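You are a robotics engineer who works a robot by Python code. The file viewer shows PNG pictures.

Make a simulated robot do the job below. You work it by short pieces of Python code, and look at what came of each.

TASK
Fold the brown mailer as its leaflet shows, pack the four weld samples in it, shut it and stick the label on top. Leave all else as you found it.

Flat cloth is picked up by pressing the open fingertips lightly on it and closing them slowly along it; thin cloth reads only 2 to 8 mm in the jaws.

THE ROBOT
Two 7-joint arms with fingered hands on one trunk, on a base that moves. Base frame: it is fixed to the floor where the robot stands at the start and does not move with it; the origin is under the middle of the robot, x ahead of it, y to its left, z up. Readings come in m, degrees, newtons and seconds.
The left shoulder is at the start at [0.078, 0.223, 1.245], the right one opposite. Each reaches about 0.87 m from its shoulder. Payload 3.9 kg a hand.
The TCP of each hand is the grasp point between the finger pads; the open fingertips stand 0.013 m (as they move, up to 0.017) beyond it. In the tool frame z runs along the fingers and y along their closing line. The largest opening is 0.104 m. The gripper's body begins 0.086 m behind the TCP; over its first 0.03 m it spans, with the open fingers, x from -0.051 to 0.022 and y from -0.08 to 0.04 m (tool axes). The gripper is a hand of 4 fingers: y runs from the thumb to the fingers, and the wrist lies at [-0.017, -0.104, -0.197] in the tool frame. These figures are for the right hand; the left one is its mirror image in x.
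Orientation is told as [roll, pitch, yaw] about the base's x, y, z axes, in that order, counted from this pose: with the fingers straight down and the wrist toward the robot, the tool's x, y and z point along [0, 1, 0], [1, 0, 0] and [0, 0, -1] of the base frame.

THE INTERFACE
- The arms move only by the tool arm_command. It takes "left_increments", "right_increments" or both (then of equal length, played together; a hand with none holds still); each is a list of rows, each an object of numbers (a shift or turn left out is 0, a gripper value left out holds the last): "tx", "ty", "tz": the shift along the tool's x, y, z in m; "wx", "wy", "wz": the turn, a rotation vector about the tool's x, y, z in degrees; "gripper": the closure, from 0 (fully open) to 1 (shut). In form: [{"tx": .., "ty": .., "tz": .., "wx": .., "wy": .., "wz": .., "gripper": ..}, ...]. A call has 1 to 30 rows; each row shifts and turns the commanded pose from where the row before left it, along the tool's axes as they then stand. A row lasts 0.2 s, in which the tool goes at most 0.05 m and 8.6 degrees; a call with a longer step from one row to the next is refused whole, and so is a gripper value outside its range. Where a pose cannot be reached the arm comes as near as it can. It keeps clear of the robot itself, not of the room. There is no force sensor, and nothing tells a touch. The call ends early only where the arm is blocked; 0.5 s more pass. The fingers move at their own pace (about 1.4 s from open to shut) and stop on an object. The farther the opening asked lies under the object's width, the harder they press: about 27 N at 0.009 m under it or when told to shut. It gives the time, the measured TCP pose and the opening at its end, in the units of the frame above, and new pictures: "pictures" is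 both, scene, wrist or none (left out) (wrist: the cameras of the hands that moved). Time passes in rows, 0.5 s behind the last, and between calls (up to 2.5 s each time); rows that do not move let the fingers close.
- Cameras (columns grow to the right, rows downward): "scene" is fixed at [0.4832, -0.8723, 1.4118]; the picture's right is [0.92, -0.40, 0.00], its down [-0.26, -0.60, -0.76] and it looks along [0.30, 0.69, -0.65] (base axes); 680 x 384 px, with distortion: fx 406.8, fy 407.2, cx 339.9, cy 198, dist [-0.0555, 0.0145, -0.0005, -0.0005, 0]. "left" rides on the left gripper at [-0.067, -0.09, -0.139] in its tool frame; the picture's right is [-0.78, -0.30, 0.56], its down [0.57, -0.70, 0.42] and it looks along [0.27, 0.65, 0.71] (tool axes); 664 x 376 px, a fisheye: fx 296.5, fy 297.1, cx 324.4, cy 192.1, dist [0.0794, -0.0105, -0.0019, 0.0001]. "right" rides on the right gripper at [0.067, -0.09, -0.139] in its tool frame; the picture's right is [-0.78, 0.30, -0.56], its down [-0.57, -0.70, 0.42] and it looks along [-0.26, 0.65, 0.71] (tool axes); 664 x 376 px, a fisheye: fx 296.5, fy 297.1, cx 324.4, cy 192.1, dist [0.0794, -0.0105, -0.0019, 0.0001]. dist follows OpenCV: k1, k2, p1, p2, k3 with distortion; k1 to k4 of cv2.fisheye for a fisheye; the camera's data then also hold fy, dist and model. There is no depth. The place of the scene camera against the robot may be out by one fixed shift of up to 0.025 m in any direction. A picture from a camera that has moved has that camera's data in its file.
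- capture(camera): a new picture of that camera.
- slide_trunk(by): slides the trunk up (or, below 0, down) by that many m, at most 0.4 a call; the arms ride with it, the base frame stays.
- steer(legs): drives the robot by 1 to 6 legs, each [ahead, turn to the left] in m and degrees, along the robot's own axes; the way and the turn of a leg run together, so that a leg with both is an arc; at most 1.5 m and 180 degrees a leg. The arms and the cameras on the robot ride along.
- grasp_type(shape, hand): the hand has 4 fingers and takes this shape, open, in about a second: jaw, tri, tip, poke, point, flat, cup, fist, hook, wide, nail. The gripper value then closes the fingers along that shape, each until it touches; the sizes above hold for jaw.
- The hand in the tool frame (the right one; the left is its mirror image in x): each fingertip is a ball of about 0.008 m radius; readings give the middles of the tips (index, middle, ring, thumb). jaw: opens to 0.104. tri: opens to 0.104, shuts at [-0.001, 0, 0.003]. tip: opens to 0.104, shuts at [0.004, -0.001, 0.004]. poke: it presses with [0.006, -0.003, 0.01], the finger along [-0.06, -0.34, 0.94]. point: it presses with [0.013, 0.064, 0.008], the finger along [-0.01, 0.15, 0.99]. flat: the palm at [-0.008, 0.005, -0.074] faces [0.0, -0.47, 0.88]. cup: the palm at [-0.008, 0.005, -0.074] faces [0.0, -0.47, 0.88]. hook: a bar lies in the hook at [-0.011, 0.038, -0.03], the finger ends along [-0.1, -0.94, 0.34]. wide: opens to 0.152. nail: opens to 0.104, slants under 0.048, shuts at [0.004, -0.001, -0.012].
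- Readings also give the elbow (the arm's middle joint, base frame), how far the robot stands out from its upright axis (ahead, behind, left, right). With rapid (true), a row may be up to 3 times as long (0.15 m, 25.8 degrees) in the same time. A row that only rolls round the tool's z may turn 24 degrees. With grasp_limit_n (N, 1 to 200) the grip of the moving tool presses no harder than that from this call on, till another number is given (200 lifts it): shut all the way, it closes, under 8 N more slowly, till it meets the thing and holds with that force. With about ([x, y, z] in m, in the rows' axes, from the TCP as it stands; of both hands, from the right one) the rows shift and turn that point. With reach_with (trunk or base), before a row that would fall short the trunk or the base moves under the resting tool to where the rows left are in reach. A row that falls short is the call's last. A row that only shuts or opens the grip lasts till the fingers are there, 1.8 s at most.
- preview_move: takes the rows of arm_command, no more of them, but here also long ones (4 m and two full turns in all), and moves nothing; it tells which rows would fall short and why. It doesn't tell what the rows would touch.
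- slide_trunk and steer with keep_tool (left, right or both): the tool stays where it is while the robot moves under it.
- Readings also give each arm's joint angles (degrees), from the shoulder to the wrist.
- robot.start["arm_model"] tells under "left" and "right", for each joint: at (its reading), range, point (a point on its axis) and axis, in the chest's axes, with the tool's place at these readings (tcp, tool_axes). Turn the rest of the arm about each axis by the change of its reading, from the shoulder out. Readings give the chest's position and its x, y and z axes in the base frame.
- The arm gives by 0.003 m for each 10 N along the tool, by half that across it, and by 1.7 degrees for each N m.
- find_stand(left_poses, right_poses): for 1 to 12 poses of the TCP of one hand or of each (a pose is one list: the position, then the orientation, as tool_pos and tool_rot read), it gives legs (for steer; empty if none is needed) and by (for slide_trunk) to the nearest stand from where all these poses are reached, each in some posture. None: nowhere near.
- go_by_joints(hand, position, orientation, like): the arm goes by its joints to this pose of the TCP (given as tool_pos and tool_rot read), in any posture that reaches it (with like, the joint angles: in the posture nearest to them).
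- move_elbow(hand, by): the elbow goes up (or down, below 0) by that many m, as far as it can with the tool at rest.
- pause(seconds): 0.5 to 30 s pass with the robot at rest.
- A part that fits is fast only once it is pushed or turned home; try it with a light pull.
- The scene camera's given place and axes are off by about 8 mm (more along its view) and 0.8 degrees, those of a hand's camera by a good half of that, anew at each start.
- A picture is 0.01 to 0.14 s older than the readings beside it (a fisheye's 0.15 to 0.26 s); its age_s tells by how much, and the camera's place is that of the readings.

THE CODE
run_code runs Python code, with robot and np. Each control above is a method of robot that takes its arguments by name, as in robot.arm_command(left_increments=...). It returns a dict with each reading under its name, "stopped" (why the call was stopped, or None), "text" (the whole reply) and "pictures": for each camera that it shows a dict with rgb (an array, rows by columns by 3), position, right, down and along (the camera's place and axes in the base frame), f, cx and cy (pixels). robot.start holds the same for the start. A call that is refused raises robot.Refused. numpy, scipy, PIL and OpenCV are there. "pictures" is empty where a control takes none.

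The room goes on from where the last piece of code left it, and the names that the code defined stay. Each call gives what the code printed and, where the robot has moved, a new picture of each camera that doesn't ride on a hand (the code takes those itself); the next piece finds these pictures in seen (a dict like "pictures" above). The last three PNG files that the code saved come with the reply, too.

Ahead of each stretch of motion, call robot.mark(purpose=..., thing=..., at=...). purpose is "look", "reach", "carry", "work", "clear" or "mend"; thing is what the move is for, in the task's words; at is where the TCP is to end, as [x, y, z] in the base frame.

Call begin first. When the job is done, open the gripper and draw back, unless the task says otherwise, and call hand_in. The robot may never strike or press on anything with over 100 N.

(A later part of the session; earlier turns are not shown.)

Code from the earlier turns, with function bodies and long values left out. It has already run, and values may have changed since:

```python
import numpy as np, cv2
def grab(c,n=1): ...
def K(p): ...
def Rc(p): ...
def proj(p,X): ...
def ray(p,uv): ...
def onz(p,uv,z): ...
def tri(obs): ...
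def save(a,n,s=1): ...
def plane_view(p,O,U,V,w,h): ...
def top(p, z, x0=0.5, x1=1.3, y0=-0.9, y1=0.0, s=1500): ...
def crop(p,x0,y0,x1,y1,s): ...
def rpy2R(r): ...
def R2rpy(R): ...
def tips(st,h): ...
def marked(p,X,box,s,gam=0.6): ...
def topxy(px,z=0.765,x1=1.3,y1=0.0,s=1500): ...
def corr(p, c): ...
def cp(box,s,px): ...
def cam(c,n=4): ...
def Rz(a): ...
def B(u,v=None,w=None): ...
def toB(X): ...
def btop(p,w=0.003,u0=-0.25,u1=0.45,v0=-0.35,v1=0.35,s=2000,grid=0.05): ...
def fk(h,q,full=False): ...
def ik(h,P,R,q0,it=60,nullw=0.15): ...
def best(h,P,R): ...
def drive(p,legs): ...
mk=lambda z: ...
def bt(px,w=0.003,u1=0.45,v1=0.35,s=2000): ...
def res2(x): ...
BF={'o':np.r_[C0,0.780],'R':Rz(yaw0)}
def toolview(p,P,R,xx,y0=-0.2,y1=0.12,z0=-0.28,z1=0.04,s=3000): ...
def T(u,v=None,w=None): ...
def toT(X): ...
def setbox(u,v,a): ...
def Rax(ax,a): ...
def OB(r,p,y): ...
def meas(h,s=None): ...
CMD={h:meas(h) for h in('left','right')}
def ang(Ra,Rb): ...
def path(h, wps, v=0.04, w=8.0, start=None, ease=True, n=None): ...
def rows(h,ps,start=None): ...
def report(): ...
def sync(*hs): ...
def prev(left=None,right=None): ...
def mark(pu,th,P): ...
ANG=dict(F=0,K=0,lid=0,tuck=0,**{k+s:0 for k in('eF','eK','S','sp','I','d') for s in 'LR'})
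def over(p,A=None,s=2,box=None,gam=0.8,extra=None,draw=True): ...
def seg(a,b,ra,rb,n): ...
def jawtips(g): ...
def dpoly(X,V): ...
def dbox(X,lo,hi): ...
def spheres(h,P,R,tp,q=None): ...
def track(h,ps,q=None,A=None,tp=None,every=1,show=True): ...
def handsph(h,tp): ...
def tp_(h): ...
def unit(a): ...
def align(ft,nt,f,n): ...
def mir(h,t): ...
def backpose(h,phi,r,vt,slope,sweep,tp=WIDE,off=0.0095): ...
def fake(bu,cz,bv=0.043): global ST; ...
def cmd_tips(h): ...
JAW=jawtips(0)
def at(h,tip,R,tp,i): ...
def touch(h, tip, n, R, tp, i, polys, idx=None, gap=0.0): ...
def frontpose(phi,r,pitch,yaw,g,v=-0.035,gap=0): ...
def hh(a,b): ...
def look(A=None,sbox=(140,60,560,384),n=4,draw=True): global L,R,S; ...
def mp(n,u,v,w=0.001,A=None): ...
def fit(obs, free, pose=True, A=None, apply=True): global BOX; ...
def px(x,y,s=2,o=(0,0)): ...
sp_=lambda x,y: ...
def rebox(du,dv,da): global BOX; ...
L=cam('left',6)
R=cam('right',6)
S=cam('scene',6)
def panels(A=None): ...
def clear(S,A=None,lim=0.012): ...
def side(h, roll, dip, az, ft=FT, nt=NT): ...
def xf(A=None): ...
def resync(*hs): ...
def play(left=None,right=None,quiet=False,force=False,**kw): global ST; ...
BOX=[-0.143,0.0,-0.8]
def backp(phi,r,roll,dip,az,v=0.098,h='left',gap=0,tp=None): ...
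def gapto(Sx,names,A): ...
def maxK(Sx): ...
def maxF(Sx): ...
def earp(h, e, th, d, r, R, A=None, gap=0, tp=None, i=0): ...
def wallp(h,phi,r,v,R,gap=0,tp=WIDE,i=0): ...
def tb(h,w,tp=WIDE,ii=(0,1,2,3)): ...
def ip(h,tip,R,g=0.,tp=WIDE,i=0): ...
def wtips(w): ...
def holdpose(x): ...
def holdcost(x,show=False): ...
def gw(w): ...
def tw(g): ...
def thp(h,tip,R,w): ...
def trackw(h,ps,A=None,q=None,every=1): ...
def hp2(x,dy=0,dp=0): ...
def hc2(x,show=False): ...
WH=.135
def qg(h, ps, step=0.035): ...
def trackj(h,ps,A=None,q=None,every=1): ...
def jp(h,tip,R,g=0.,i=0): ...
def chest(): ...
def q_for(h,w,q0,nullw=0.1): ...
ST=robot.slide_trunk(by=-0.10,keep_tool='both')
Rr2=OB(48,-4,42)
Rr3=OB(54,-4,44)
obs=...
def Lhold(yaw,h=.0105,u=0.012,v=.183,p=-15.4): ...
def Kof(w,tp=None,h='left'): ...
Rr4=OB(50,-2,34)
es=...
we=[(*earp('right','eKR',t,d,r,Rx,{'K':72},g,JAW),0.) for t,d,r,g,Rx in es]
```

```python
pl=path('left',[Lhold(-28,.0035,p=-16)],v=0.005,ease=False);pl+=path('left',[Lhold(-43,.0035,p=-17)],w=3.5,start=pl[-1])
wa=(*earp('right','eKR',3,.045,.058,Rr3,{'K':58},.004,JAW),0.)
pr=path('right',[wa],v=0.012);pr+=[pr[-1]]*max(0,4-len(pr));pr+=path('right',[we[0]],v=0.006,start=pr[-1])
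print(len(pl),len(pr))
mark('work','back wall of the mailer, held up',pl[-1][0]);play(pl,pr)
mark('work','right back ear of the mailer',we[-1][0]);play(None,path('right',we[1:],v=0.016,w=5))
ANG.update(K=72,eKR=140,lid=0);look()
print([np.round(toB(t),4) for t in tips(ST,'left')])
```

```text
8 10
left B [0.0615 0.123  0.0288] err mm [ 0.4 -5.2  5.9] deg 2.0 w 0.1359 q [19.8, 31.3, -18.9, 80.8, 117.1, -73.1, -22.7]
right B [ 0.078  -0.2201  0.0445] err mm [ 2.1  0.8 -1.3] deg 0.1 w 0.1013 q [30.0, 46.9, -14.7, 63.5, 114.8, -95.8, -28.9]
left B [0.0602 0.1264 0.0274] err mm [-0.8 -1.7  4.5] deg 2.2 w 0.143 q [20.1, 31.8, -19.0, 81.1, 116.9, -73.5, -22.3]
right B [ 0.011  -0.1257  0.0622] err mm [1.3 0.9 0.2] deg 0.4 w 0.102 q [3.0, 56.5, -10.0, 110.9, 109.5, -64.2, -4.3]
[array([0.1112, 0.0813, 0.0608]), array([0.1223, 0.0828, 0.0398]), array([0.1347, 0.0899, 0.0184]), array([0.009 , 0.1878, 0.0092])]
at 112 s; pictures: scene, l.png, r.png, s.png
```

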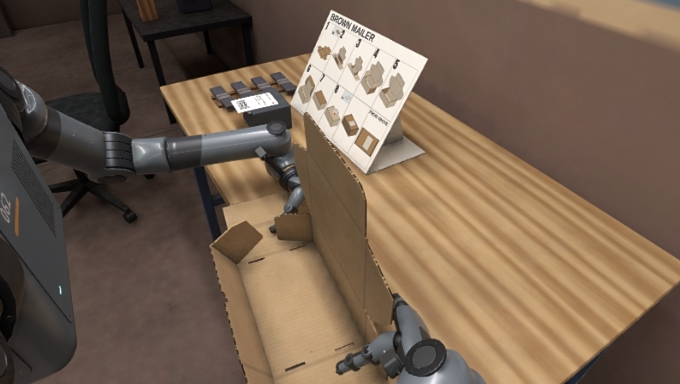

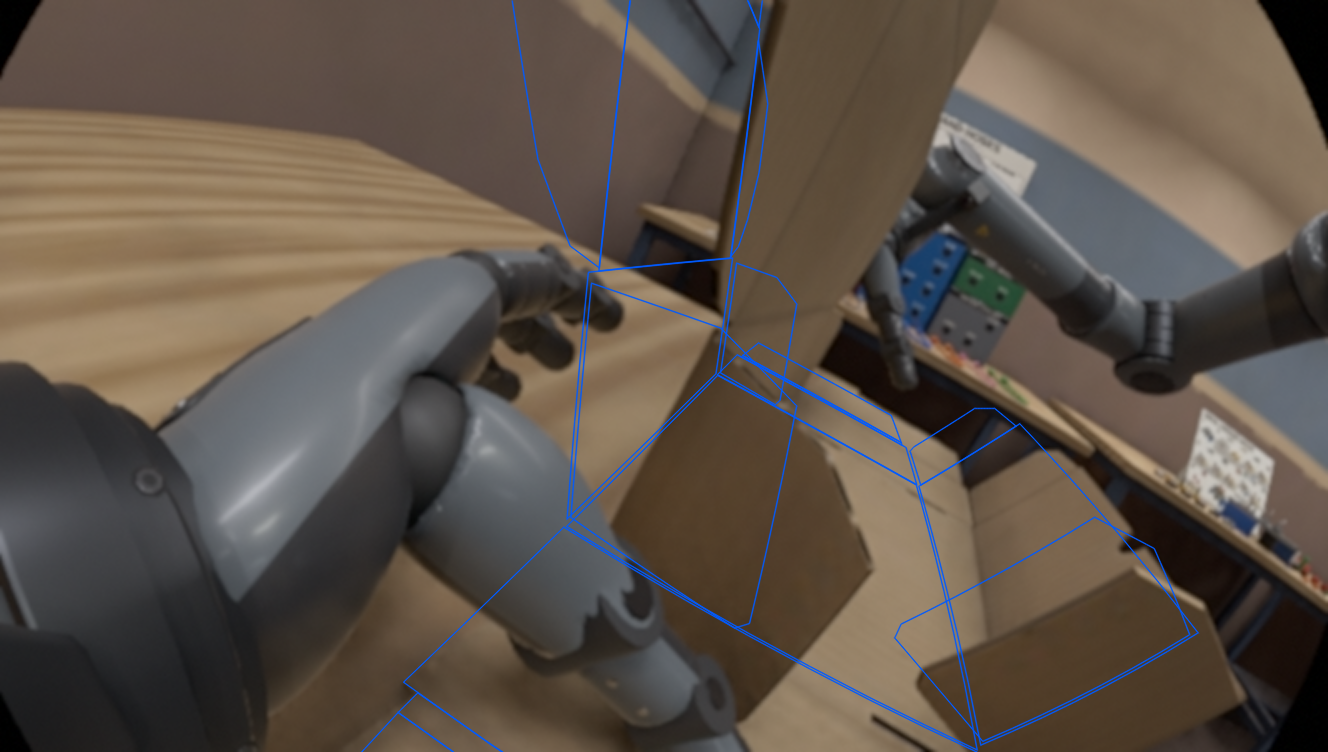

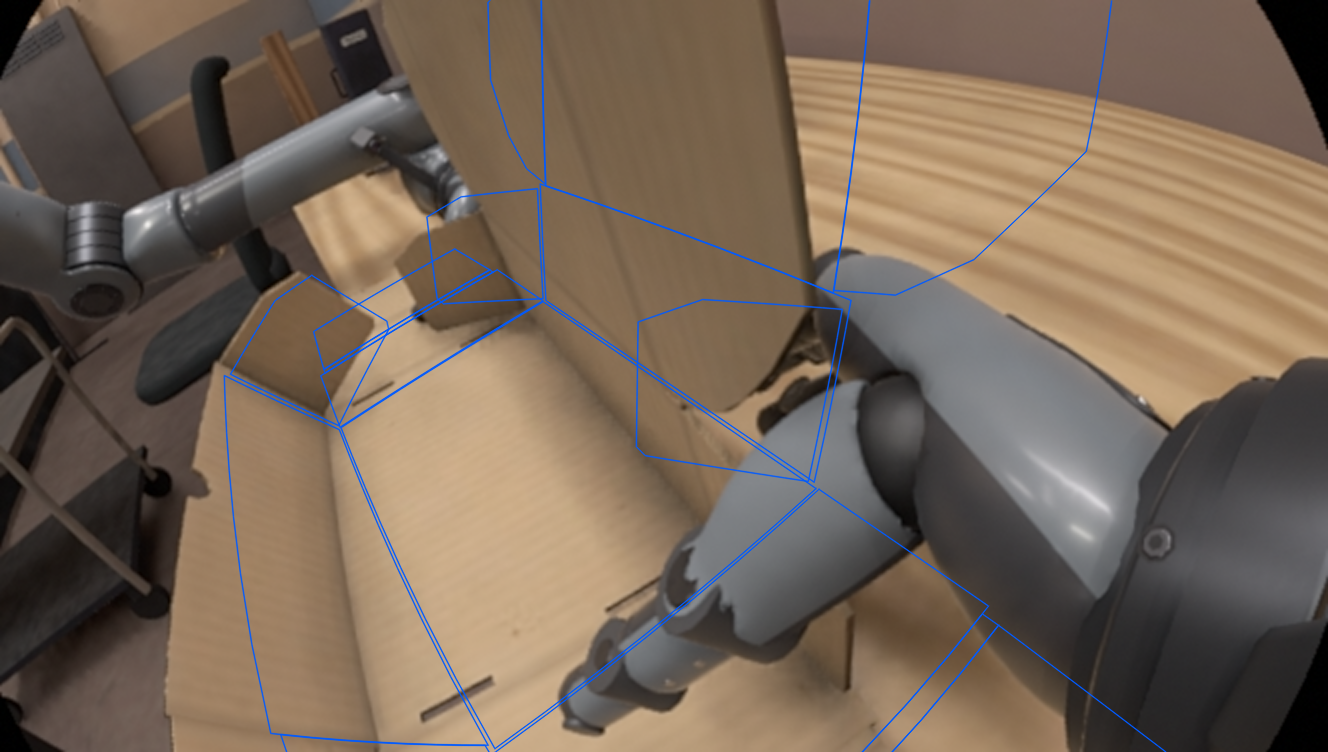

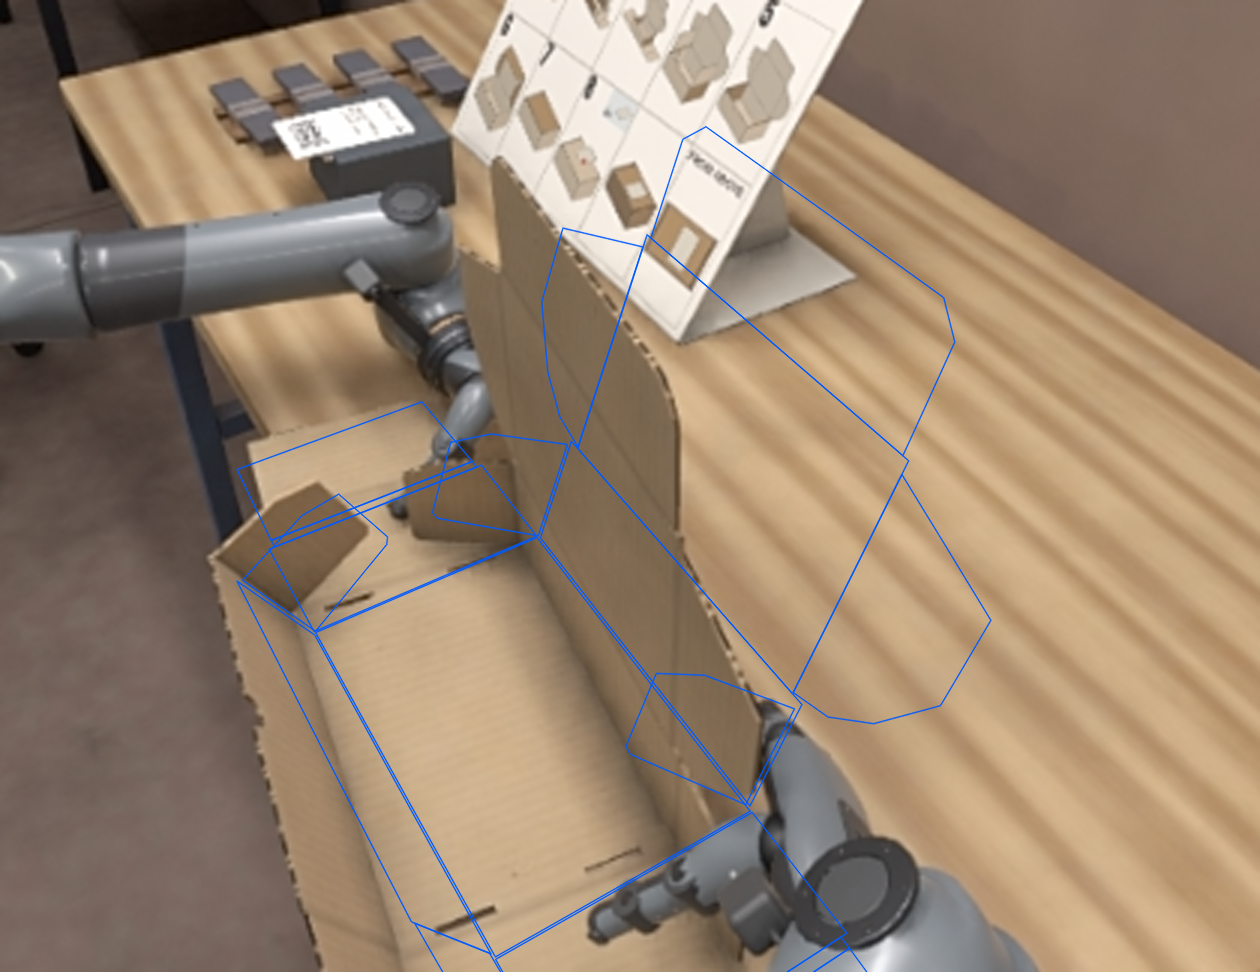

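```python
obs=[(S,sp_(437,930),'floor',-.0585,-.1167),(S,sp_(494,910),'floor',-.0255,-.1167),(S,sp_(586,870),'floor',.0255,-.1167),(S,sp_(640,850),'floor',.0585,-.1167),
(S,sp_(326,609),'floor',-.0585,.1167),(S,sp_(372,595),'floor',-.0255,.1167),(S,sp_(448,570),'floor',.0255,.1167),
(R,px(421,718),'floor',-.0585,-.1167),(R,px(492,681),'floor',-.0255,-.1167),(R,px(607,610),'floor',.0255,-.1167),(R,px(353,404),'floor',-.0585,.1167),(R,px(393,383),'floor',-.0255,.1167),(R,px(461,346),'floor',.0255,.1167),
(L,px(873,717),'floor',-.0255,.1167),
(S,sp_(680,535),'lid',.316,-.112),(S,sp_(499,266),'lid',.316,.112),(R,px(682,406),'lid',.162,-.112),(S,sp_(213,557),'F',-.162,.119),(R,px(217,364),'F',-.162,.119),(R,px(166,713),'F',-.162,-.119),(L,px(1243,700),'F',-.162,.119),
(S,sp_(317,483),'eFL',-.144,.194),(L,px(1136,568),'eFL',-.144,.194),(L,px(872,568),'eKL',.144,.194),(R,px(396,263),'eKL',.144,.194),(R,px(848,689),'eKR',.083,-.193)]
ANG.update(K=98,eKR=0)
fit(obs,['K','lid','F','eFL','eKL','eKR'])
look()
print([np.round(toB(t),3) for t in tips(ST,'left')],[np.round(toB(t),3) for t in tips(ST,'right')])
print(clear(spheres('right',*meas('right'),tp_('right'))),'|',clear(spheres('left',*meas('left'),tp_('left'))))
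for s in(-.293,-.12,.12,.293): print(s,np.round(toT(B([-.075,s,0])),3))
```

```text
box [-0.1811 -0.0109 -9.0769] {'K': 93.6, 'lid': -1.5, 'F': 63.5, 'eFL': 73.0, 'eKL': 63.1, 'eKR': 2.6} res [-0.4  0.2  0.6 -0.9 -0.2  0.7  0.5  0.1  0.1 -0.2  1.2 -0.5  0.7  0.3  0.2  1.2  1.   0.2  0.9  2.8 -0.1  1.   1.2 -0.1  0.7  0.6 -1.8 -0.8  0.2  2.   0.4
 -1.  -5.4 -8.  -1.  -0.7 -1.5 -0.6 -2.6 -0.1  3.  -4.9  0.2 -1.7  1.7 -1.3 -0.5 -0.4 -0.4  0.8  0.3  0.4]
[array([0.126, 0.088, 0.061]), array([0.137, 0.091, 0.04 ]), array([0.148, 0.099, 0.018]), array([0.01 , 0.178, 0.009])] [array([ 0.084, -0.09 ,  0.068]), array([ 0.103, -0.093,  0.053]), array([ 0.116, -0.106,  0.037]), array([ 0.011, -0.173,  0.059])]
K:-3(#7) lid:5(#5) eKR:10(#4) dR:6(#10) | SL:-1(#46) IL:12(#47) table:1(#46)
-0.293 [-0.301 -0.288  0.   ]
-0.12 [-0.274 -0.118  0.   ]
0.12 [-0.236  0.119  0.   ]
0.293 [-0.209  0.29   0.   ]
at 112 s; pictures: l.png, r.png, s.png
```

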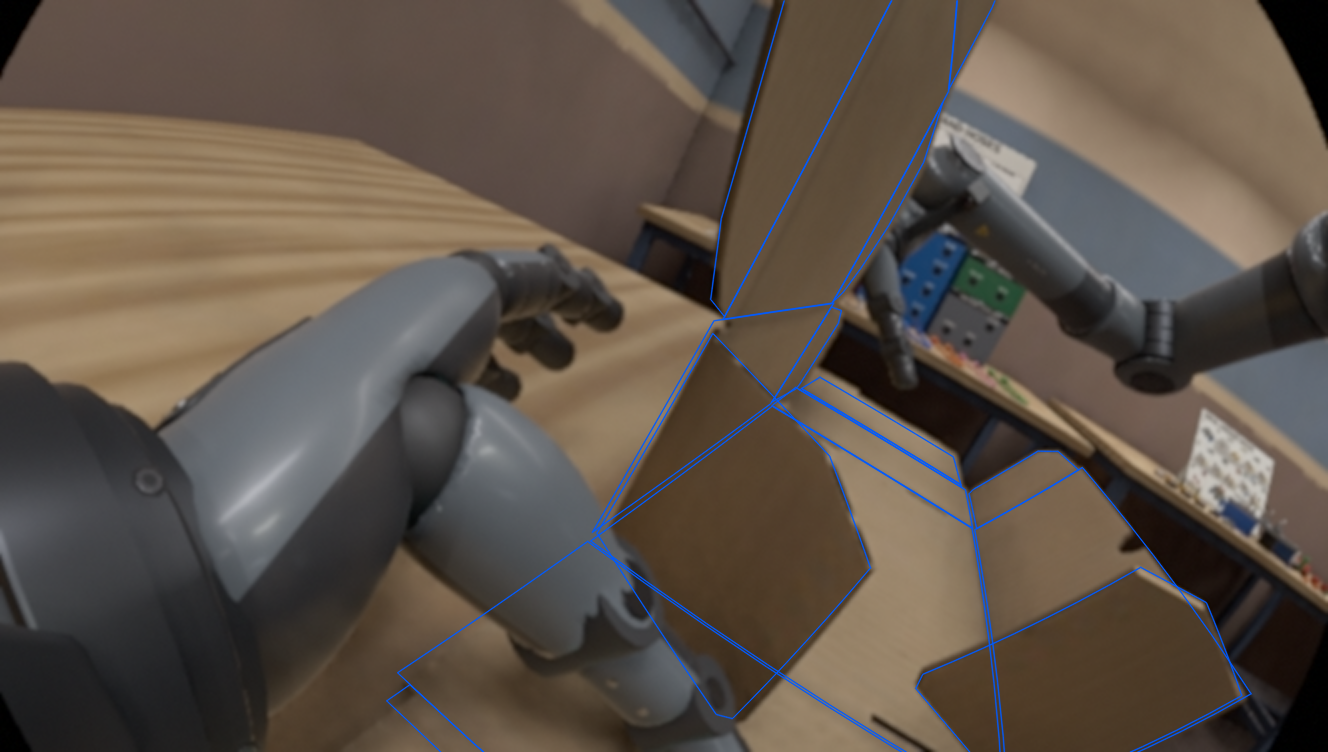

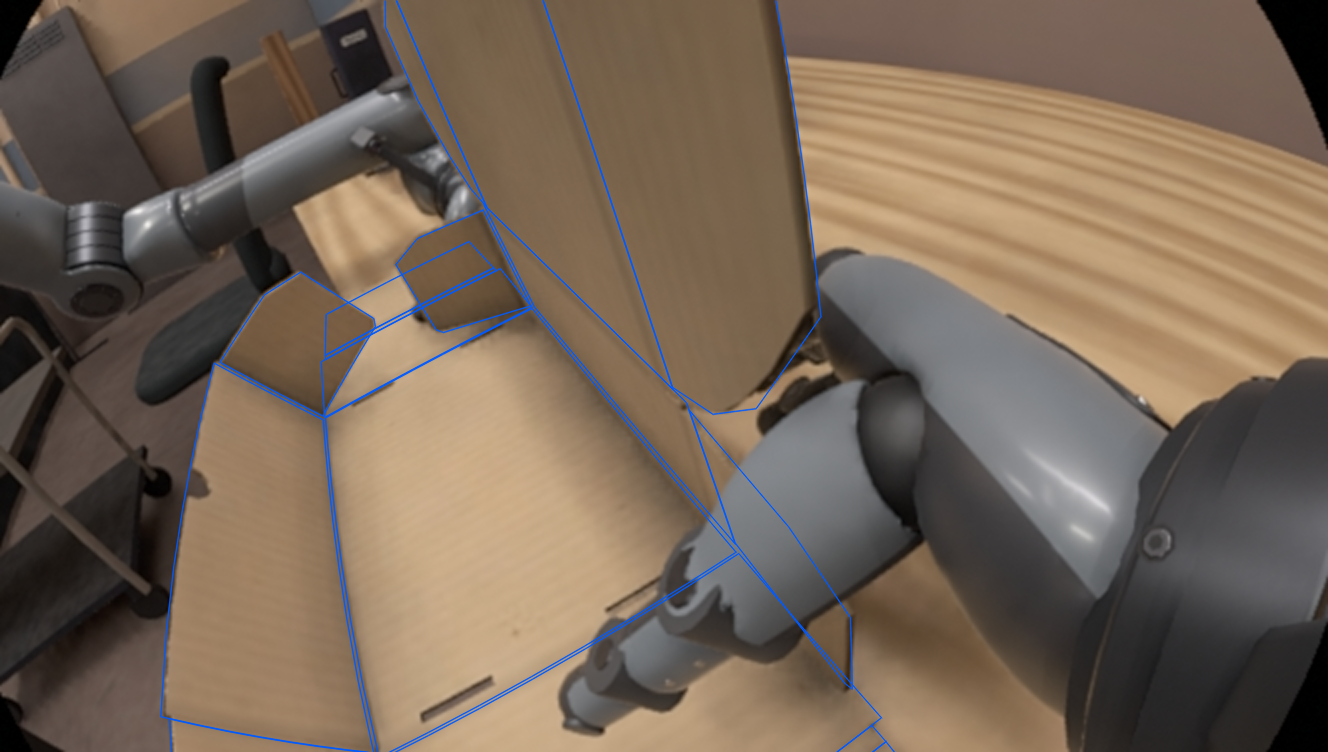

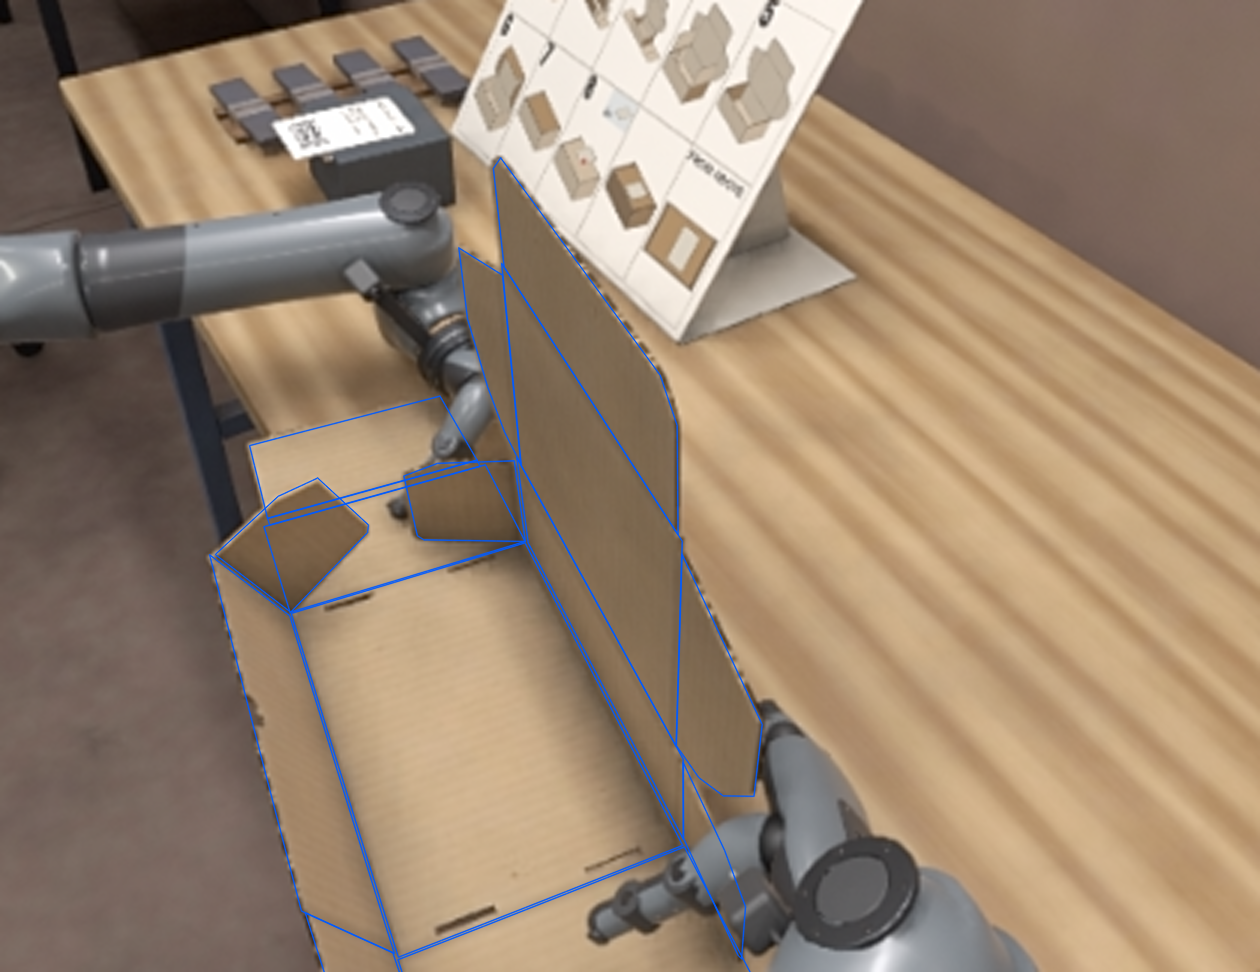

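```python
print(R2rpy(BF['R'].T@CMD['right'][1]),R2rpy(BF['R'].T@CMD['left'][1]),Kof((*meas('left'),0),tp_('left')))
Ra=OB(50,-3,42)
es=[(3,.012,.064,82,Ra),(14,.04,.06,68,Ra),(36,.051,.058,62,Ra)]
we=[(*earp('right','eKR',t,d,r,Rx,{'K':k},0,JAW),0.) for t,d,r,k,Rx in es]
q=trackj('right',we,[{'K':e[3],'eKR':e[0]} for e in es])
mark('mend','right back ear of the mailer',we[-1][0]);play(None,path('right',we,v=0.014,w=5))
ANG.update(K=62,eKR=36);look()
```

```text
[50.     -2.     42.1719] [-67.     -17.     -34.8281] 60.0
0 [[0.098, -0.131, 0.065], [0.122, -0.155, 0.032], [0.016, -0.219, 0.052]] [ -0.  56.  -4. 106. 113. -70. -11.] e0.000 m38 K:5(#7) eKR:0(#7) dR:10(#5)
1 [[0.103, -0.16, 0.059], [0.126, -0.184, 0.025], [0.02, -0.247, 0.045]] [ -0.  55.  -1. 101. 113. -74. -14.] e0.000 m40 eKR:-1(#7)
2 [[0.088, -0.166, 0.065], [0.112, -0.189, 0.031], [0.006, -0.253, 0.051]] [ -4.  55.   2. 104. 113. -75. -14.] e0.000 m39 eKR:-1(#7)
left B [0.0693 0.125  0.0274] err mm [-0.3 -1.7  4.5] deg 1.9 w 0.1367 q [20.2, 31.5, -19.0, 80.4, 117.0, -73.8, -22.9]
right B [ 0.0511 -0.2121  0.0538] err mm [ 0.1  1.7 -1.1] deg 0.3 w 0.103 q [-3.1, 58.8, -1.6, 103.5, 117.0, -71.8, -15.3]
at 114 s; pictures: scene, l.png, r.png, s.png
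```

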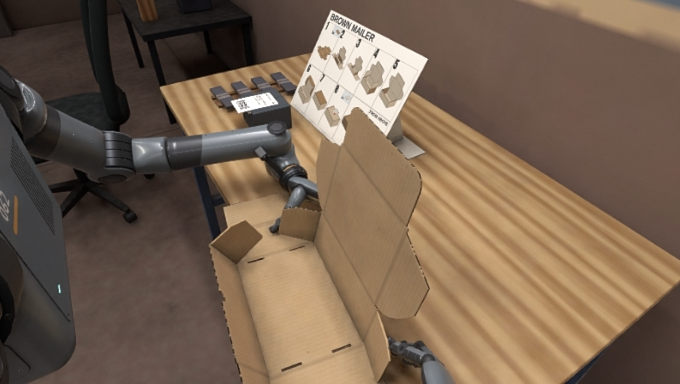

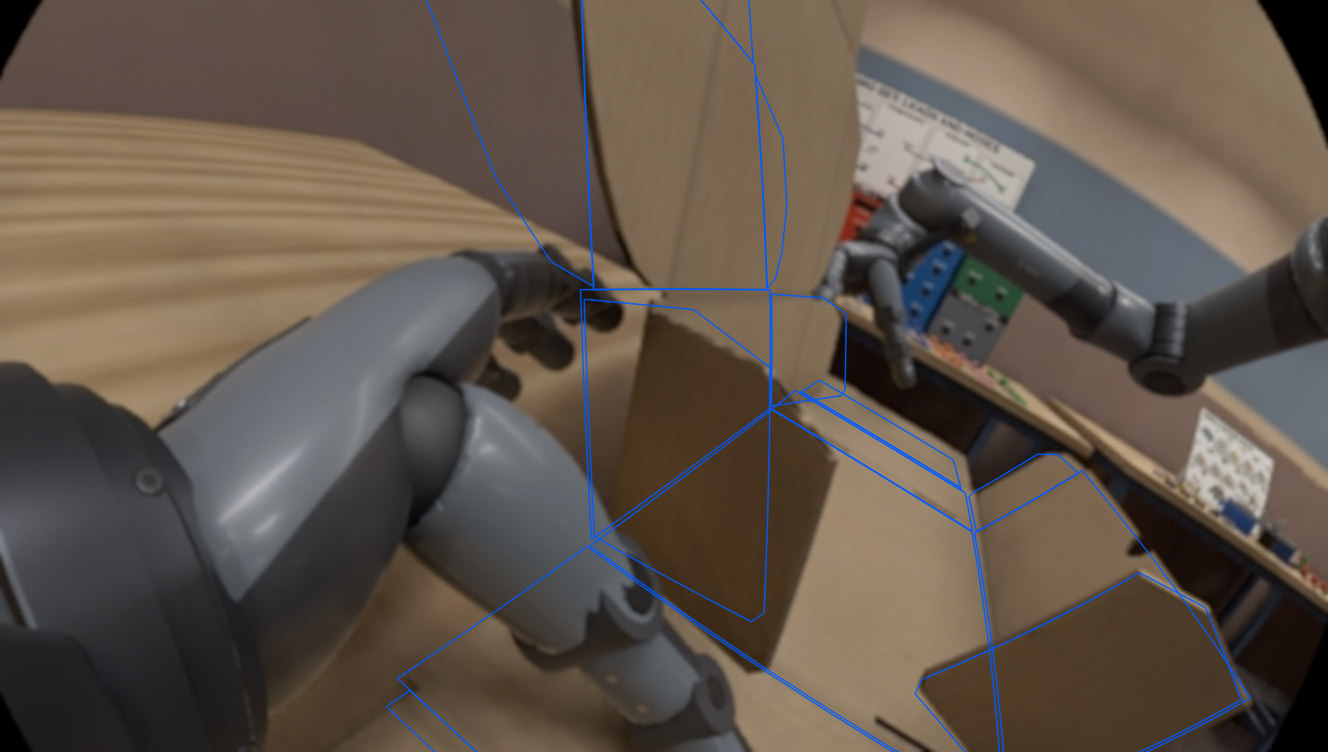

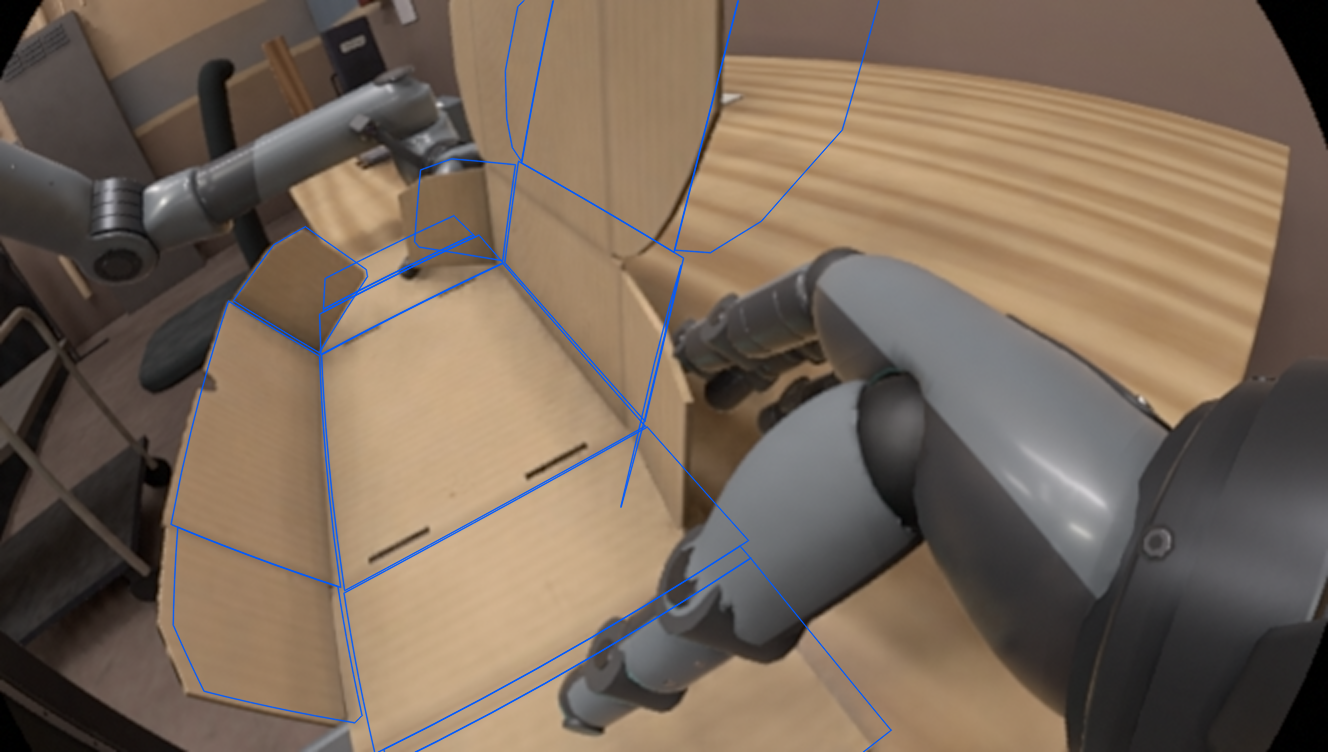

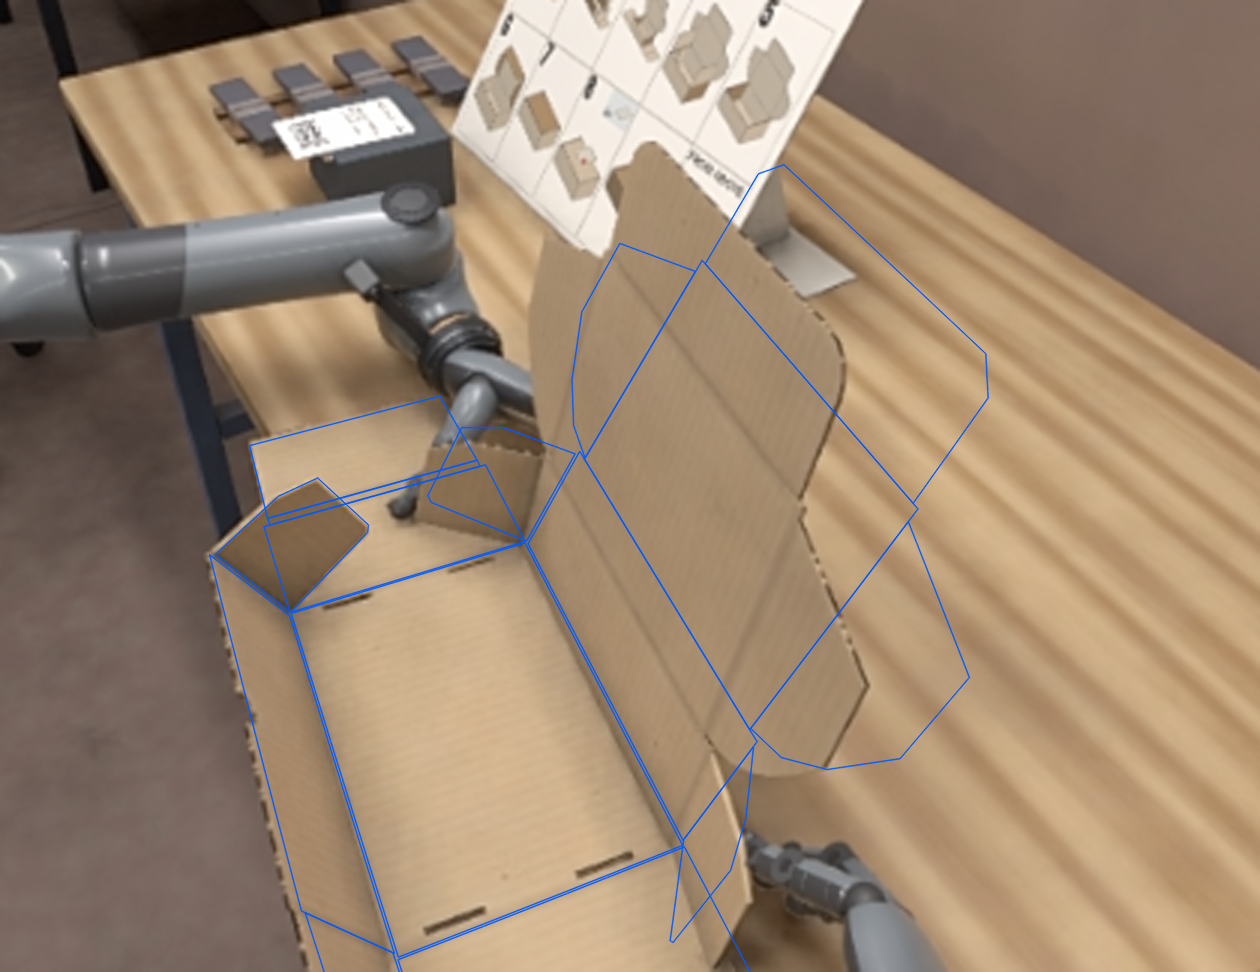

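```python
obs=[(S,sp_(425,931),'floor',-.0585,-.1167),(S,sp_(484,911),'floor',-.0255,-.1167),(S,sp_(577,874),'floor',.0255,-.1167),(S,sp_(632,855),'floor',.0585,-.1167),
(S,sp_(323,608),'floor',-.0585,.1167),(S,sp_(370,595),'floor',-.0255,.1167),(S,sp_(448,571),'floor',.0255,.1167),(S,sp_(493,559),'floor',.0585,.1167),
(R,px(369,560),'floor',-.0585,-.1167),(R,px(429,530),'floor',-.0255,-.1167),(R,px(527,477),'floor',.0255,-.1167),(R,px(586,446),'floor',.0585,-.1167),(R,px(439,296),'floor',.0255,.1167),
(L,px(876,719),'floor',-.0255,.1167),
(S,sp_(801,503),'lid',.316,-.112),(S,sp_(603,255),'lid',.316,.112),(R,px(613,257),'lid',.162,-.112),(L,px(665,295),'lid',.162,.112),(S,sp_(210,555),'F',-.162,.119),(R,px(230,303),'F',-.162,.119),(R,px(164,524),'F',-.162,-.119),
(S,sp_(317,481),'eFL',-.144,.194),(L,px(1139,572),'eFL',-.144,.194),(L,px(835,459),'eKL',.144,.194),(R,px(399,193),'eKL',.144,.194),(R,px(685,526),'eKR',.083,-.193),(R,px(690,402),'eKR',.144,-.194)]
ANG.update(K=80,eKR=8)
fit(obs,['K','lid','F','eFL','eKL','eKR'])
BOXnow=list(BOX);BFnow=dict(BF)
# target frame
setbox(-.148,-.018,0.0)
Rp=OB(0,0,-74)
for nm,Rp in (('a',BF['R']@Rax([0,1,0],-25)@rpy2R([0,0,-74])),('b',BF['R']@Rax([0,1,0],-20)@rpy2R([0,-10,-70]))):
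  for w in(.104,.08):
    tp=wtips(w);P,_=at('left',B([.07,-.06,.013]),Rp,tp,2);print(nm,w,R2rpy(BF['R'].T@Rp));trackw('left',[(P,Rp,gw(w))],{'K':60})
setbox(*BOXnow)
```

```text
box [-0.1847 -0.0092 -9.9347] {'K': 76.7, 'lid': 0.5, 'F': 63.9, 'eFL': 74.7, 'eKL': 61.9, 'eKR': 10.2} res [-0.3  0.1  0.3 -0.8 -0.6  0.3 -0.1 -0.5 -0.3 -0.2  0.6 -0.7 -0.4  0.1  0.3 -0.5  1.   1.   1.3  0.   0.3  1.   1.6  0.  -0.1 -0.1 -1.1  3.6 -0.1  3.6  0.5
 -1.9  3.1  1.4 -2.6  1.6 -1.1 -0.9 -1.7 -1.5 -0.7 -1.1 -0.  -0.8  0.3 -0.3  0.3  2.3 -0.1 -0.1  0.4  2.8  0.5  0.9]
a 0.104 [ 24.144   -6.6895 -75.4322]
0 [[0.031, -0.073, -0.01], [0.07, -0.06, 0.013], [0.01, 0.046, -0.016]] [ 18.  27. -58. 116.  11. -54.  -8.] e0.000 m28 floor:-7(#44) F:-10(#50) K:7(#33) table:-22(#46)
a 0.08 [ 24.144   -6.6895 -75.4322]
0 [[0.033, -0.072, -0.009], [0.07, -0.06, 0.013], [0.017, 0.023, -0.013]] [ 20.  26. -59. 114.  11. -54.  -7.] e0.000 m30 floor:-8(#6) F:-10(#50) K:7(#33) table:-21(#46)
b 0.104 [ 19.5495 -16.1633 -74.4725]
0 [[0.03, -0.077, -0.006], [0.07, -0.06, 0.013], [0.009, 0.039, -0.033]] [ 10.  25. -52. 115.  17. -44. -14.] e0.000 m29 floor:-12(#43) F:-15(#50) K:7(#33) eFL:2(#49) table:-20(#44)
b 0.08 [ 19.5495 -16.1633 -74.4725]
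0 [[0.032, -0.076, -0.005], [0.07, -0.06, 0.013], [0.016, 0.017, -0.026]] [ 12.  24. -53. 114.  16. -44. -13.] e0.000 m30 floor:-8(#20) F:-20(#50) K:7(#33) eFL:10(#49) table:-24(#45)
at 114 s; pictures: none, as the robot has not moved
```

```python
BT=[-.148,-.014,0.0]
setbox(*BT)
Rp=BF['R']@Rax([0,1,0],-4)@rpy2R([0,0,-74]);tpp=wtips(.104);gp=gw(.104)
Pfin,_=at('left',B([.078,-.092,.018]),Rp,tpp,2);print(R2rpy(BF['R'].T@Rp));trackw('left',[(Pfin,Rp,gp)],{'K':58})
wR=(*earp('right','eKR',8,.06,.052,OB(44,0,42),{'K':56},.008,JAW),0.);trackj('right',[wR],{'K':56})
setbox(*BOXnow)
tH=wtips(WH);gH=gw(WH)
def rel(r,p,y): return OB(r,p,y)
ringB=[.066,-.094,.018]
Ph,_=at('left',B(ringB),Rp,tpp,2)
wl=[(meas('left')[0]+[0,0,.008],CMD['left'][1],gH,.012),ip('left',[.135,.15,.068],OB(-64,-13,-35),gH,tH),ip('left',[.10,.205,.088],OB(-52,-9,-38),gH,tH),ip('left',[.04,.175,.135],OB(-32,-5,-46),gw(.12),wtips(.12)),ip('left',[.01,.04,.135],OB(-10,-2,-58),gp,tpp),(Ph+BF['R']@[-.012,.02,.05],Rp,gp),(Ph,Rp,gp,.02)]
pl=qg('left',path('left',wl,v=0.04,w=7))
trackw('left',pl,{'K':62})
pr=path('right',[wR],v=0.012);print(len(pr),len(pl))
print(hh(spheres('left',Pfin,Rp,tpp),spheres('right',wR[0],wR[1],JAW)))
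t=prev(pl,pr+[pr[-1]]*(len(pl)-len(pr)))
```

```text
[  3.8455  -1.1017 -74.037 ]
0 [[0.033, -0.105, 0.011], [0.078, -0.092, 0.018], [0.012, 0.014, 0.012]] [ 38.  29. -60. 110.  43. -61.   2.] e0.000 m34 floor:1(#7) K:3(#33) table:3(#7)
0 [[0.12, -0.181, 0.039], [0.144, -0.209, 0.009], [0.038, -0.27, 0.033]] [ 26.  51. -17.  75. 109. -83. -24.] e0.000 m31 eKR:10(#5) table:1(#33)
0 [[0.126, 0.088, 0.066], [0.15, 0.099, 0.024], [0.014, 0.172, 0.011]] [ 19.  29. -16.  80. 115. -76. -24.] e0.000 m38 K:-1(#4) lid:-1(#5) eKL:2(#4) SL:1(#46) IL:12(#47) dL:-2(#2) table:3(#46)
1 [[0.128, 0.094, 0.071], [0.152, 0.106, 0.028], [0.016, 0.179, 0.018]] [ 19.  29. -14.  81. 113. -77. -22.] e0.000 m37 K:0(#6) lid:-1(#5) eKL:5(#5) SL:8(#46) dL:-2(#2) table:10(#46)
2 [[0.136, 0.14, 0.068], [0.159, 0.153, 0.026], [0.023, 0.227, 0.022]] [ 22.  32. -12.  76. 113. -83. -22.] e0.000 m32 IL:12(#46) dL:10(#7)
3 [[0.124, 0.178, 0.072], [0.148, 0.196, 0.032], [0.012, 0.271, 0.032]] [ 20.  37. -10.  79. 112. -85. -22.] e0.000 m30 
4 [[0.102, 0.205, 0.086], [0.128, 0.227, 0.048], [-0.007, 0.302, 0.052]] [ 17.  43.  -8.  88. 112. -85. -20.] e0.000 m30 
5 [[0.085, 0.198, 0.104], [0.114, 0.223, 0.07], [-0.02, 0.302, 0.074]] [ 14.  48.  -8.  98. 110. -82. -17.] e0.000 m32 
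6 [[0.062, 0.188, 0.122], [0.093, 0.215, 0.093], [-0.031, 0.292, 0.098]] [ 12.  52.  -7. 108. 108. -80. -14.] e0.000 m35 
7 [[0.046, 0.177, 0.136], [0.078, 0.205, 0.112], [-0.044, 0.285, 0.117]] [ 11.  57.  -6. 116. 106. -78. -12.] e0.000 m27 
8 [[0.029, 0.158, 0.137], [0.064, 0.186, 0.118], [-0.048, 0.265, 0.122]] [ 10.  60.  -8. 123. 102. -75. -11.] e0.000 m21 
9 [[0.021, 0.118, 0.139], [0.058, 0.145, 0.125], [-0.05, 0.229, 0.128]] [ 14.  61. -14. 130.  95. -71.  -7.] e0.000 m14 
10 [[0.016, 0.07, 0.139], [0.055, 0.096, 0.131], [-0.049, 0.186, 0.132]] [ 21.  60. -23. 135.  86. -69.  -1.] e0.000 m8 
11 [[0.01, 0.033, 0.135], [0.05, 0.058, 0.131], [-0.043, 0.142, 0.131]] [ 28.  57. -33. 138.  75. -69.   5.] e0.000 m6 
12 [[0.01, -0.007, 0.123], [0.05, 0.016, 0.122], [-0.04, 0.102, 0.121]] [ 33.  52. -42. 138.  65. -68.  10.] e0.000 m6 
13 [[0.01, -0.049, 0.101], [0.052, -0.026, 0.103], [-0.036, 0.063, 0.1]] [ 36.  45. -52. 135.  54. -68.  13.] e0.000 m8 
14 [[0.011, -0.081, 0.076], [0.053, -0.06, 0.081], [-0.032, 0.031, 0.076]] [ 38.  40. -60. 131.  44. -67.  14.] e0.000 m12 
15 [[0.013, -0.098, 0.055], [0.055, -0.078, 0.062], [-0.029, 0.015, 0.057]] [ 39.  37. -64. 128.  39. -66.  15.] e0.000 m15 
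16 [[0.016, -0.108, 0.037], [0.058, -0.088, 0.044], [-0.025, 0.005, 0.039]] [ 39.  34. -66. 125.  37. -64.  15.] e0.000 m19 
17 [[0.021, -0.114, 0.02], [0.063, -0.094, 0.027], [-0.021, -0.001, 0.021]] [ 38.  33. -68. 122.  35. -62.  14.] e0.000 m22 floor:10(#7) SR:12(#7) table:12(#7)
18 [[0.024, -0.114, 0.011], [0.066, -0.094, 0.018], [-0.018, -0.001, 0.012]] [ 38.  33. -68. 120.  35. -61.  13.] e0.000 m23 floor:1(#7) SR:4(#7) table:3(#7)
10 19
0.08491580156874703
19 rows: every row is in reach
left fingertips at the last pose, as now bent (base frame): [[0.613, -0.585, 0.802], [0.637, -0.576, 0.802], [0.659, -0.564, 0.808], [0.56, -0.439, 0.804]]
right fingertips at the last pose, as now bent (base frame): [[0.772, -0.613, 0.819], [0.785, -0.622, 0.803], [0.8, -0.634, 0.788], [0.706, -0.713, 0.812]]
at 114 s; pictures: scene
```

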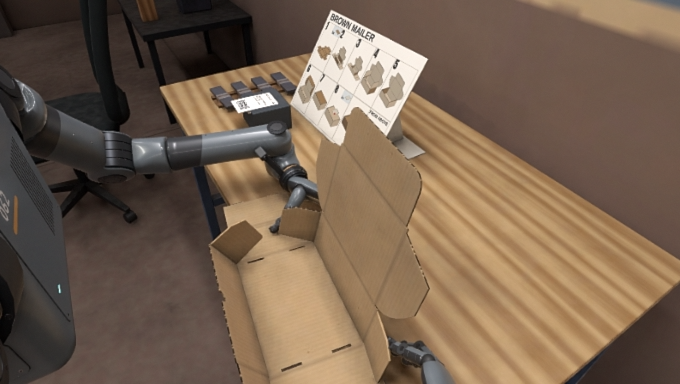

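```python
setbox(*BT)
Rp=BF['R']@Rax([0,1,0],-3)@rpy2R([0,0,-106])
Pfin,_=at('left',B([.079,-.09,.0205]),Rp,tpp,2);trackw('left',[(Pfin,Rp,gp)],{'K':60},np.array([38.,33,-68,120,35,-61,13]))
wR=(*earp('right','eKR',8,.06,.06,OB(38,0,42),{'K':56},.008,JAW),0.);trackj('right',[wR],{'K':56})
setbox(*BOXnow)
Ph,_=at('left',B([.066,-.092,.0205]),Rp,tpp,2)
wl=[(meas('left')[0]+[0,0,.008],CMD['left'][1],gH,.012),ip('left',[.135,.15,.068],OB(-64,-13,-35),gH,tH),ip('left',[.10,.205,.088],OB(-52,-9,-42),gH,tH),ip('left',[.045,.175,.13],OB(-32,-5,-56),gw(.12),wtips(.12)),ip('left',[.015,.04,.125],OB(-10,-2,-78),gp,tpp),(Ph+BF['R']@[-.012,.02,.045],OB(0,0,-94),gp),(Ph,Rp,gp,.02)]
pl=qg('left',path('left',wl,v=0.04,w=7.5))
q=trackw('left',pl,{'K':62},every=2)
pr=path('right',[wR],v=0.012)
print(hh(spheres('left',Pfin,Rp,tpp),spheres('right',wR[0],wR[1],JAW)))
pp=path('left',[(Pfin,Rp,gp)],v=0.012,start=pl[-1])
t=prev(pl+pp,pr+[pr[-1]]*(len(pl+pp)-len(pr)))
```

```text
0 [[0.034, -0.077, 0.014], [0.079, -0.09, 0.02], [0.078, 0.035, 0.019]] [ 58.  33. -65.  95.  87. -60. -43.] e0.000 m49 floor:4(#7) K:3(#46) table:6(#7)
0 [[0.124, -0.181, 0.046], [0.15, -0.211, 0.021], [0.042, -0.27, 0.041]] [ 25.  54. -17.  81. 106. -80. -23.] e0.000 m35 eKR:10(#5)
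0 [[0.126, 0.088, 0.066], [0.15, 0.099, 0.024], [0.014, 0.172, 0.011]] [ 19.  29. -16.  80. 115. -76. -24.] e0.000 m38 K:-1(#4) lid:-1(#5) eKL:2(#4) SL:1(#46) IL:12(#47) dL:-2(#2) table:3(#46)
2 [[0.136, 0.138, 0.068], [0.159, 0.152, 0.026], [0.023, 0.226, 0.022]] [ 22.  32. -12.  76. 113. -83. -22.] e0.000 m32 IL:12(#46) dL:10(#7)
4 [[0.104, 0.205, 0.085], [0.131, 0.224, 0.047], [0.0, 0.308, 0.05]] [ 21.  42. -10.  83. 113. -88. -23.] e0.000 m26 
6 [[0.068, 0.19, 0.117], [0.101, 0.212, 0.088], [-0.013, 0.304, 0.092]] [ 19.  51. -11.  98. 112. -86. -21.] e0.000 m29 
8 [[0.038, 0.166, 0.13], [0.077, 0.187, 0.11], [-0.02, 0.286, 0.115]] [ 21.  58. -15. 110. 109. -83. -22.] e0.000 m31 
10 [[0.022, 0.101, 0.129], [0.065, 0.116, 0.118], [-0.01, 0.223, 0.119]] [ 28.  57. -24. 119. 102. -78. -23.] e0.000 m24 
12 [[0.014, 0.027, 0.123], [0.06, 0.035, 0.12], [0.005, 0.147, 0.12]] [ 39.  52. -38. 123.  92. -74. -21.] e0.000 m21 
14 [[0.011, -0.049, 0.081], [0.058, -0.048, 0.083], [0.023, 0.071, 0.082]] [ 46.  42. -52. 118.  82. -70. -25.] e0.000 m26 
16 [[0.013, -0.08, 0.04], [0.059, -0.084, 0.045], [0.035, 0.038, 0.044]] [ 49.  36. -59. 113.  77. -65. -30.] e0.000 m31 
18 [[0.02, -0.087, 0.014], [0.066, -0.092, 0.02], [0.044, 0.031, 0.019]] [ 49.  34. -63. 109.  75. -62. -33.] e0.000 m35 floor:4(#7) table:6(#7)
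0.08798030972637885
26 rows: every row is in reach
left fingertips at the last pose, as now bent (base frame): [[0.666, -0.539, 0.805], [0.69, -0.544, 0.805], [0.715, -0.546, 0.81], [0.698, -0.387, 0.812]]
right fingertips at the last pose, as now bent (base frame): [[0.775, -0.612, 0.827], [0.79, -0.622, 0.812], [0.806, -0.635, 0.799], [0.71, -0.713, 0.821]]
at 114 s; pictures: scene
```

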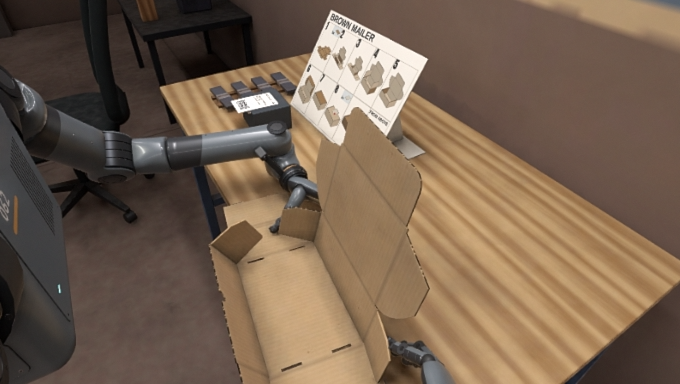

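```python
mark('mend','mailer blank, to be squared on the table',pl[-1][0])
play(pl,[pr[0]]*0+pr)
look({'K':60})
```

```text
left B [ 0.0382 -0.0302  0.0202] err mm [ 0.6 -1.6  0.6] deg 0.2 w 0.1051 q [41.7, 29.2, -55.5, 108.8, 69.3, -70.0, -34.6]
right B [ 0.1629 -0.2068  0.0424] err mm [0.5 3.4 0.3] deg 0.4 w 0.104 q [24.5, 52.6, -15.7, 81.6, 104.9, -80.7, -22.5]
at 118 s; pictures: scene, l.png, r.png, s.png
```

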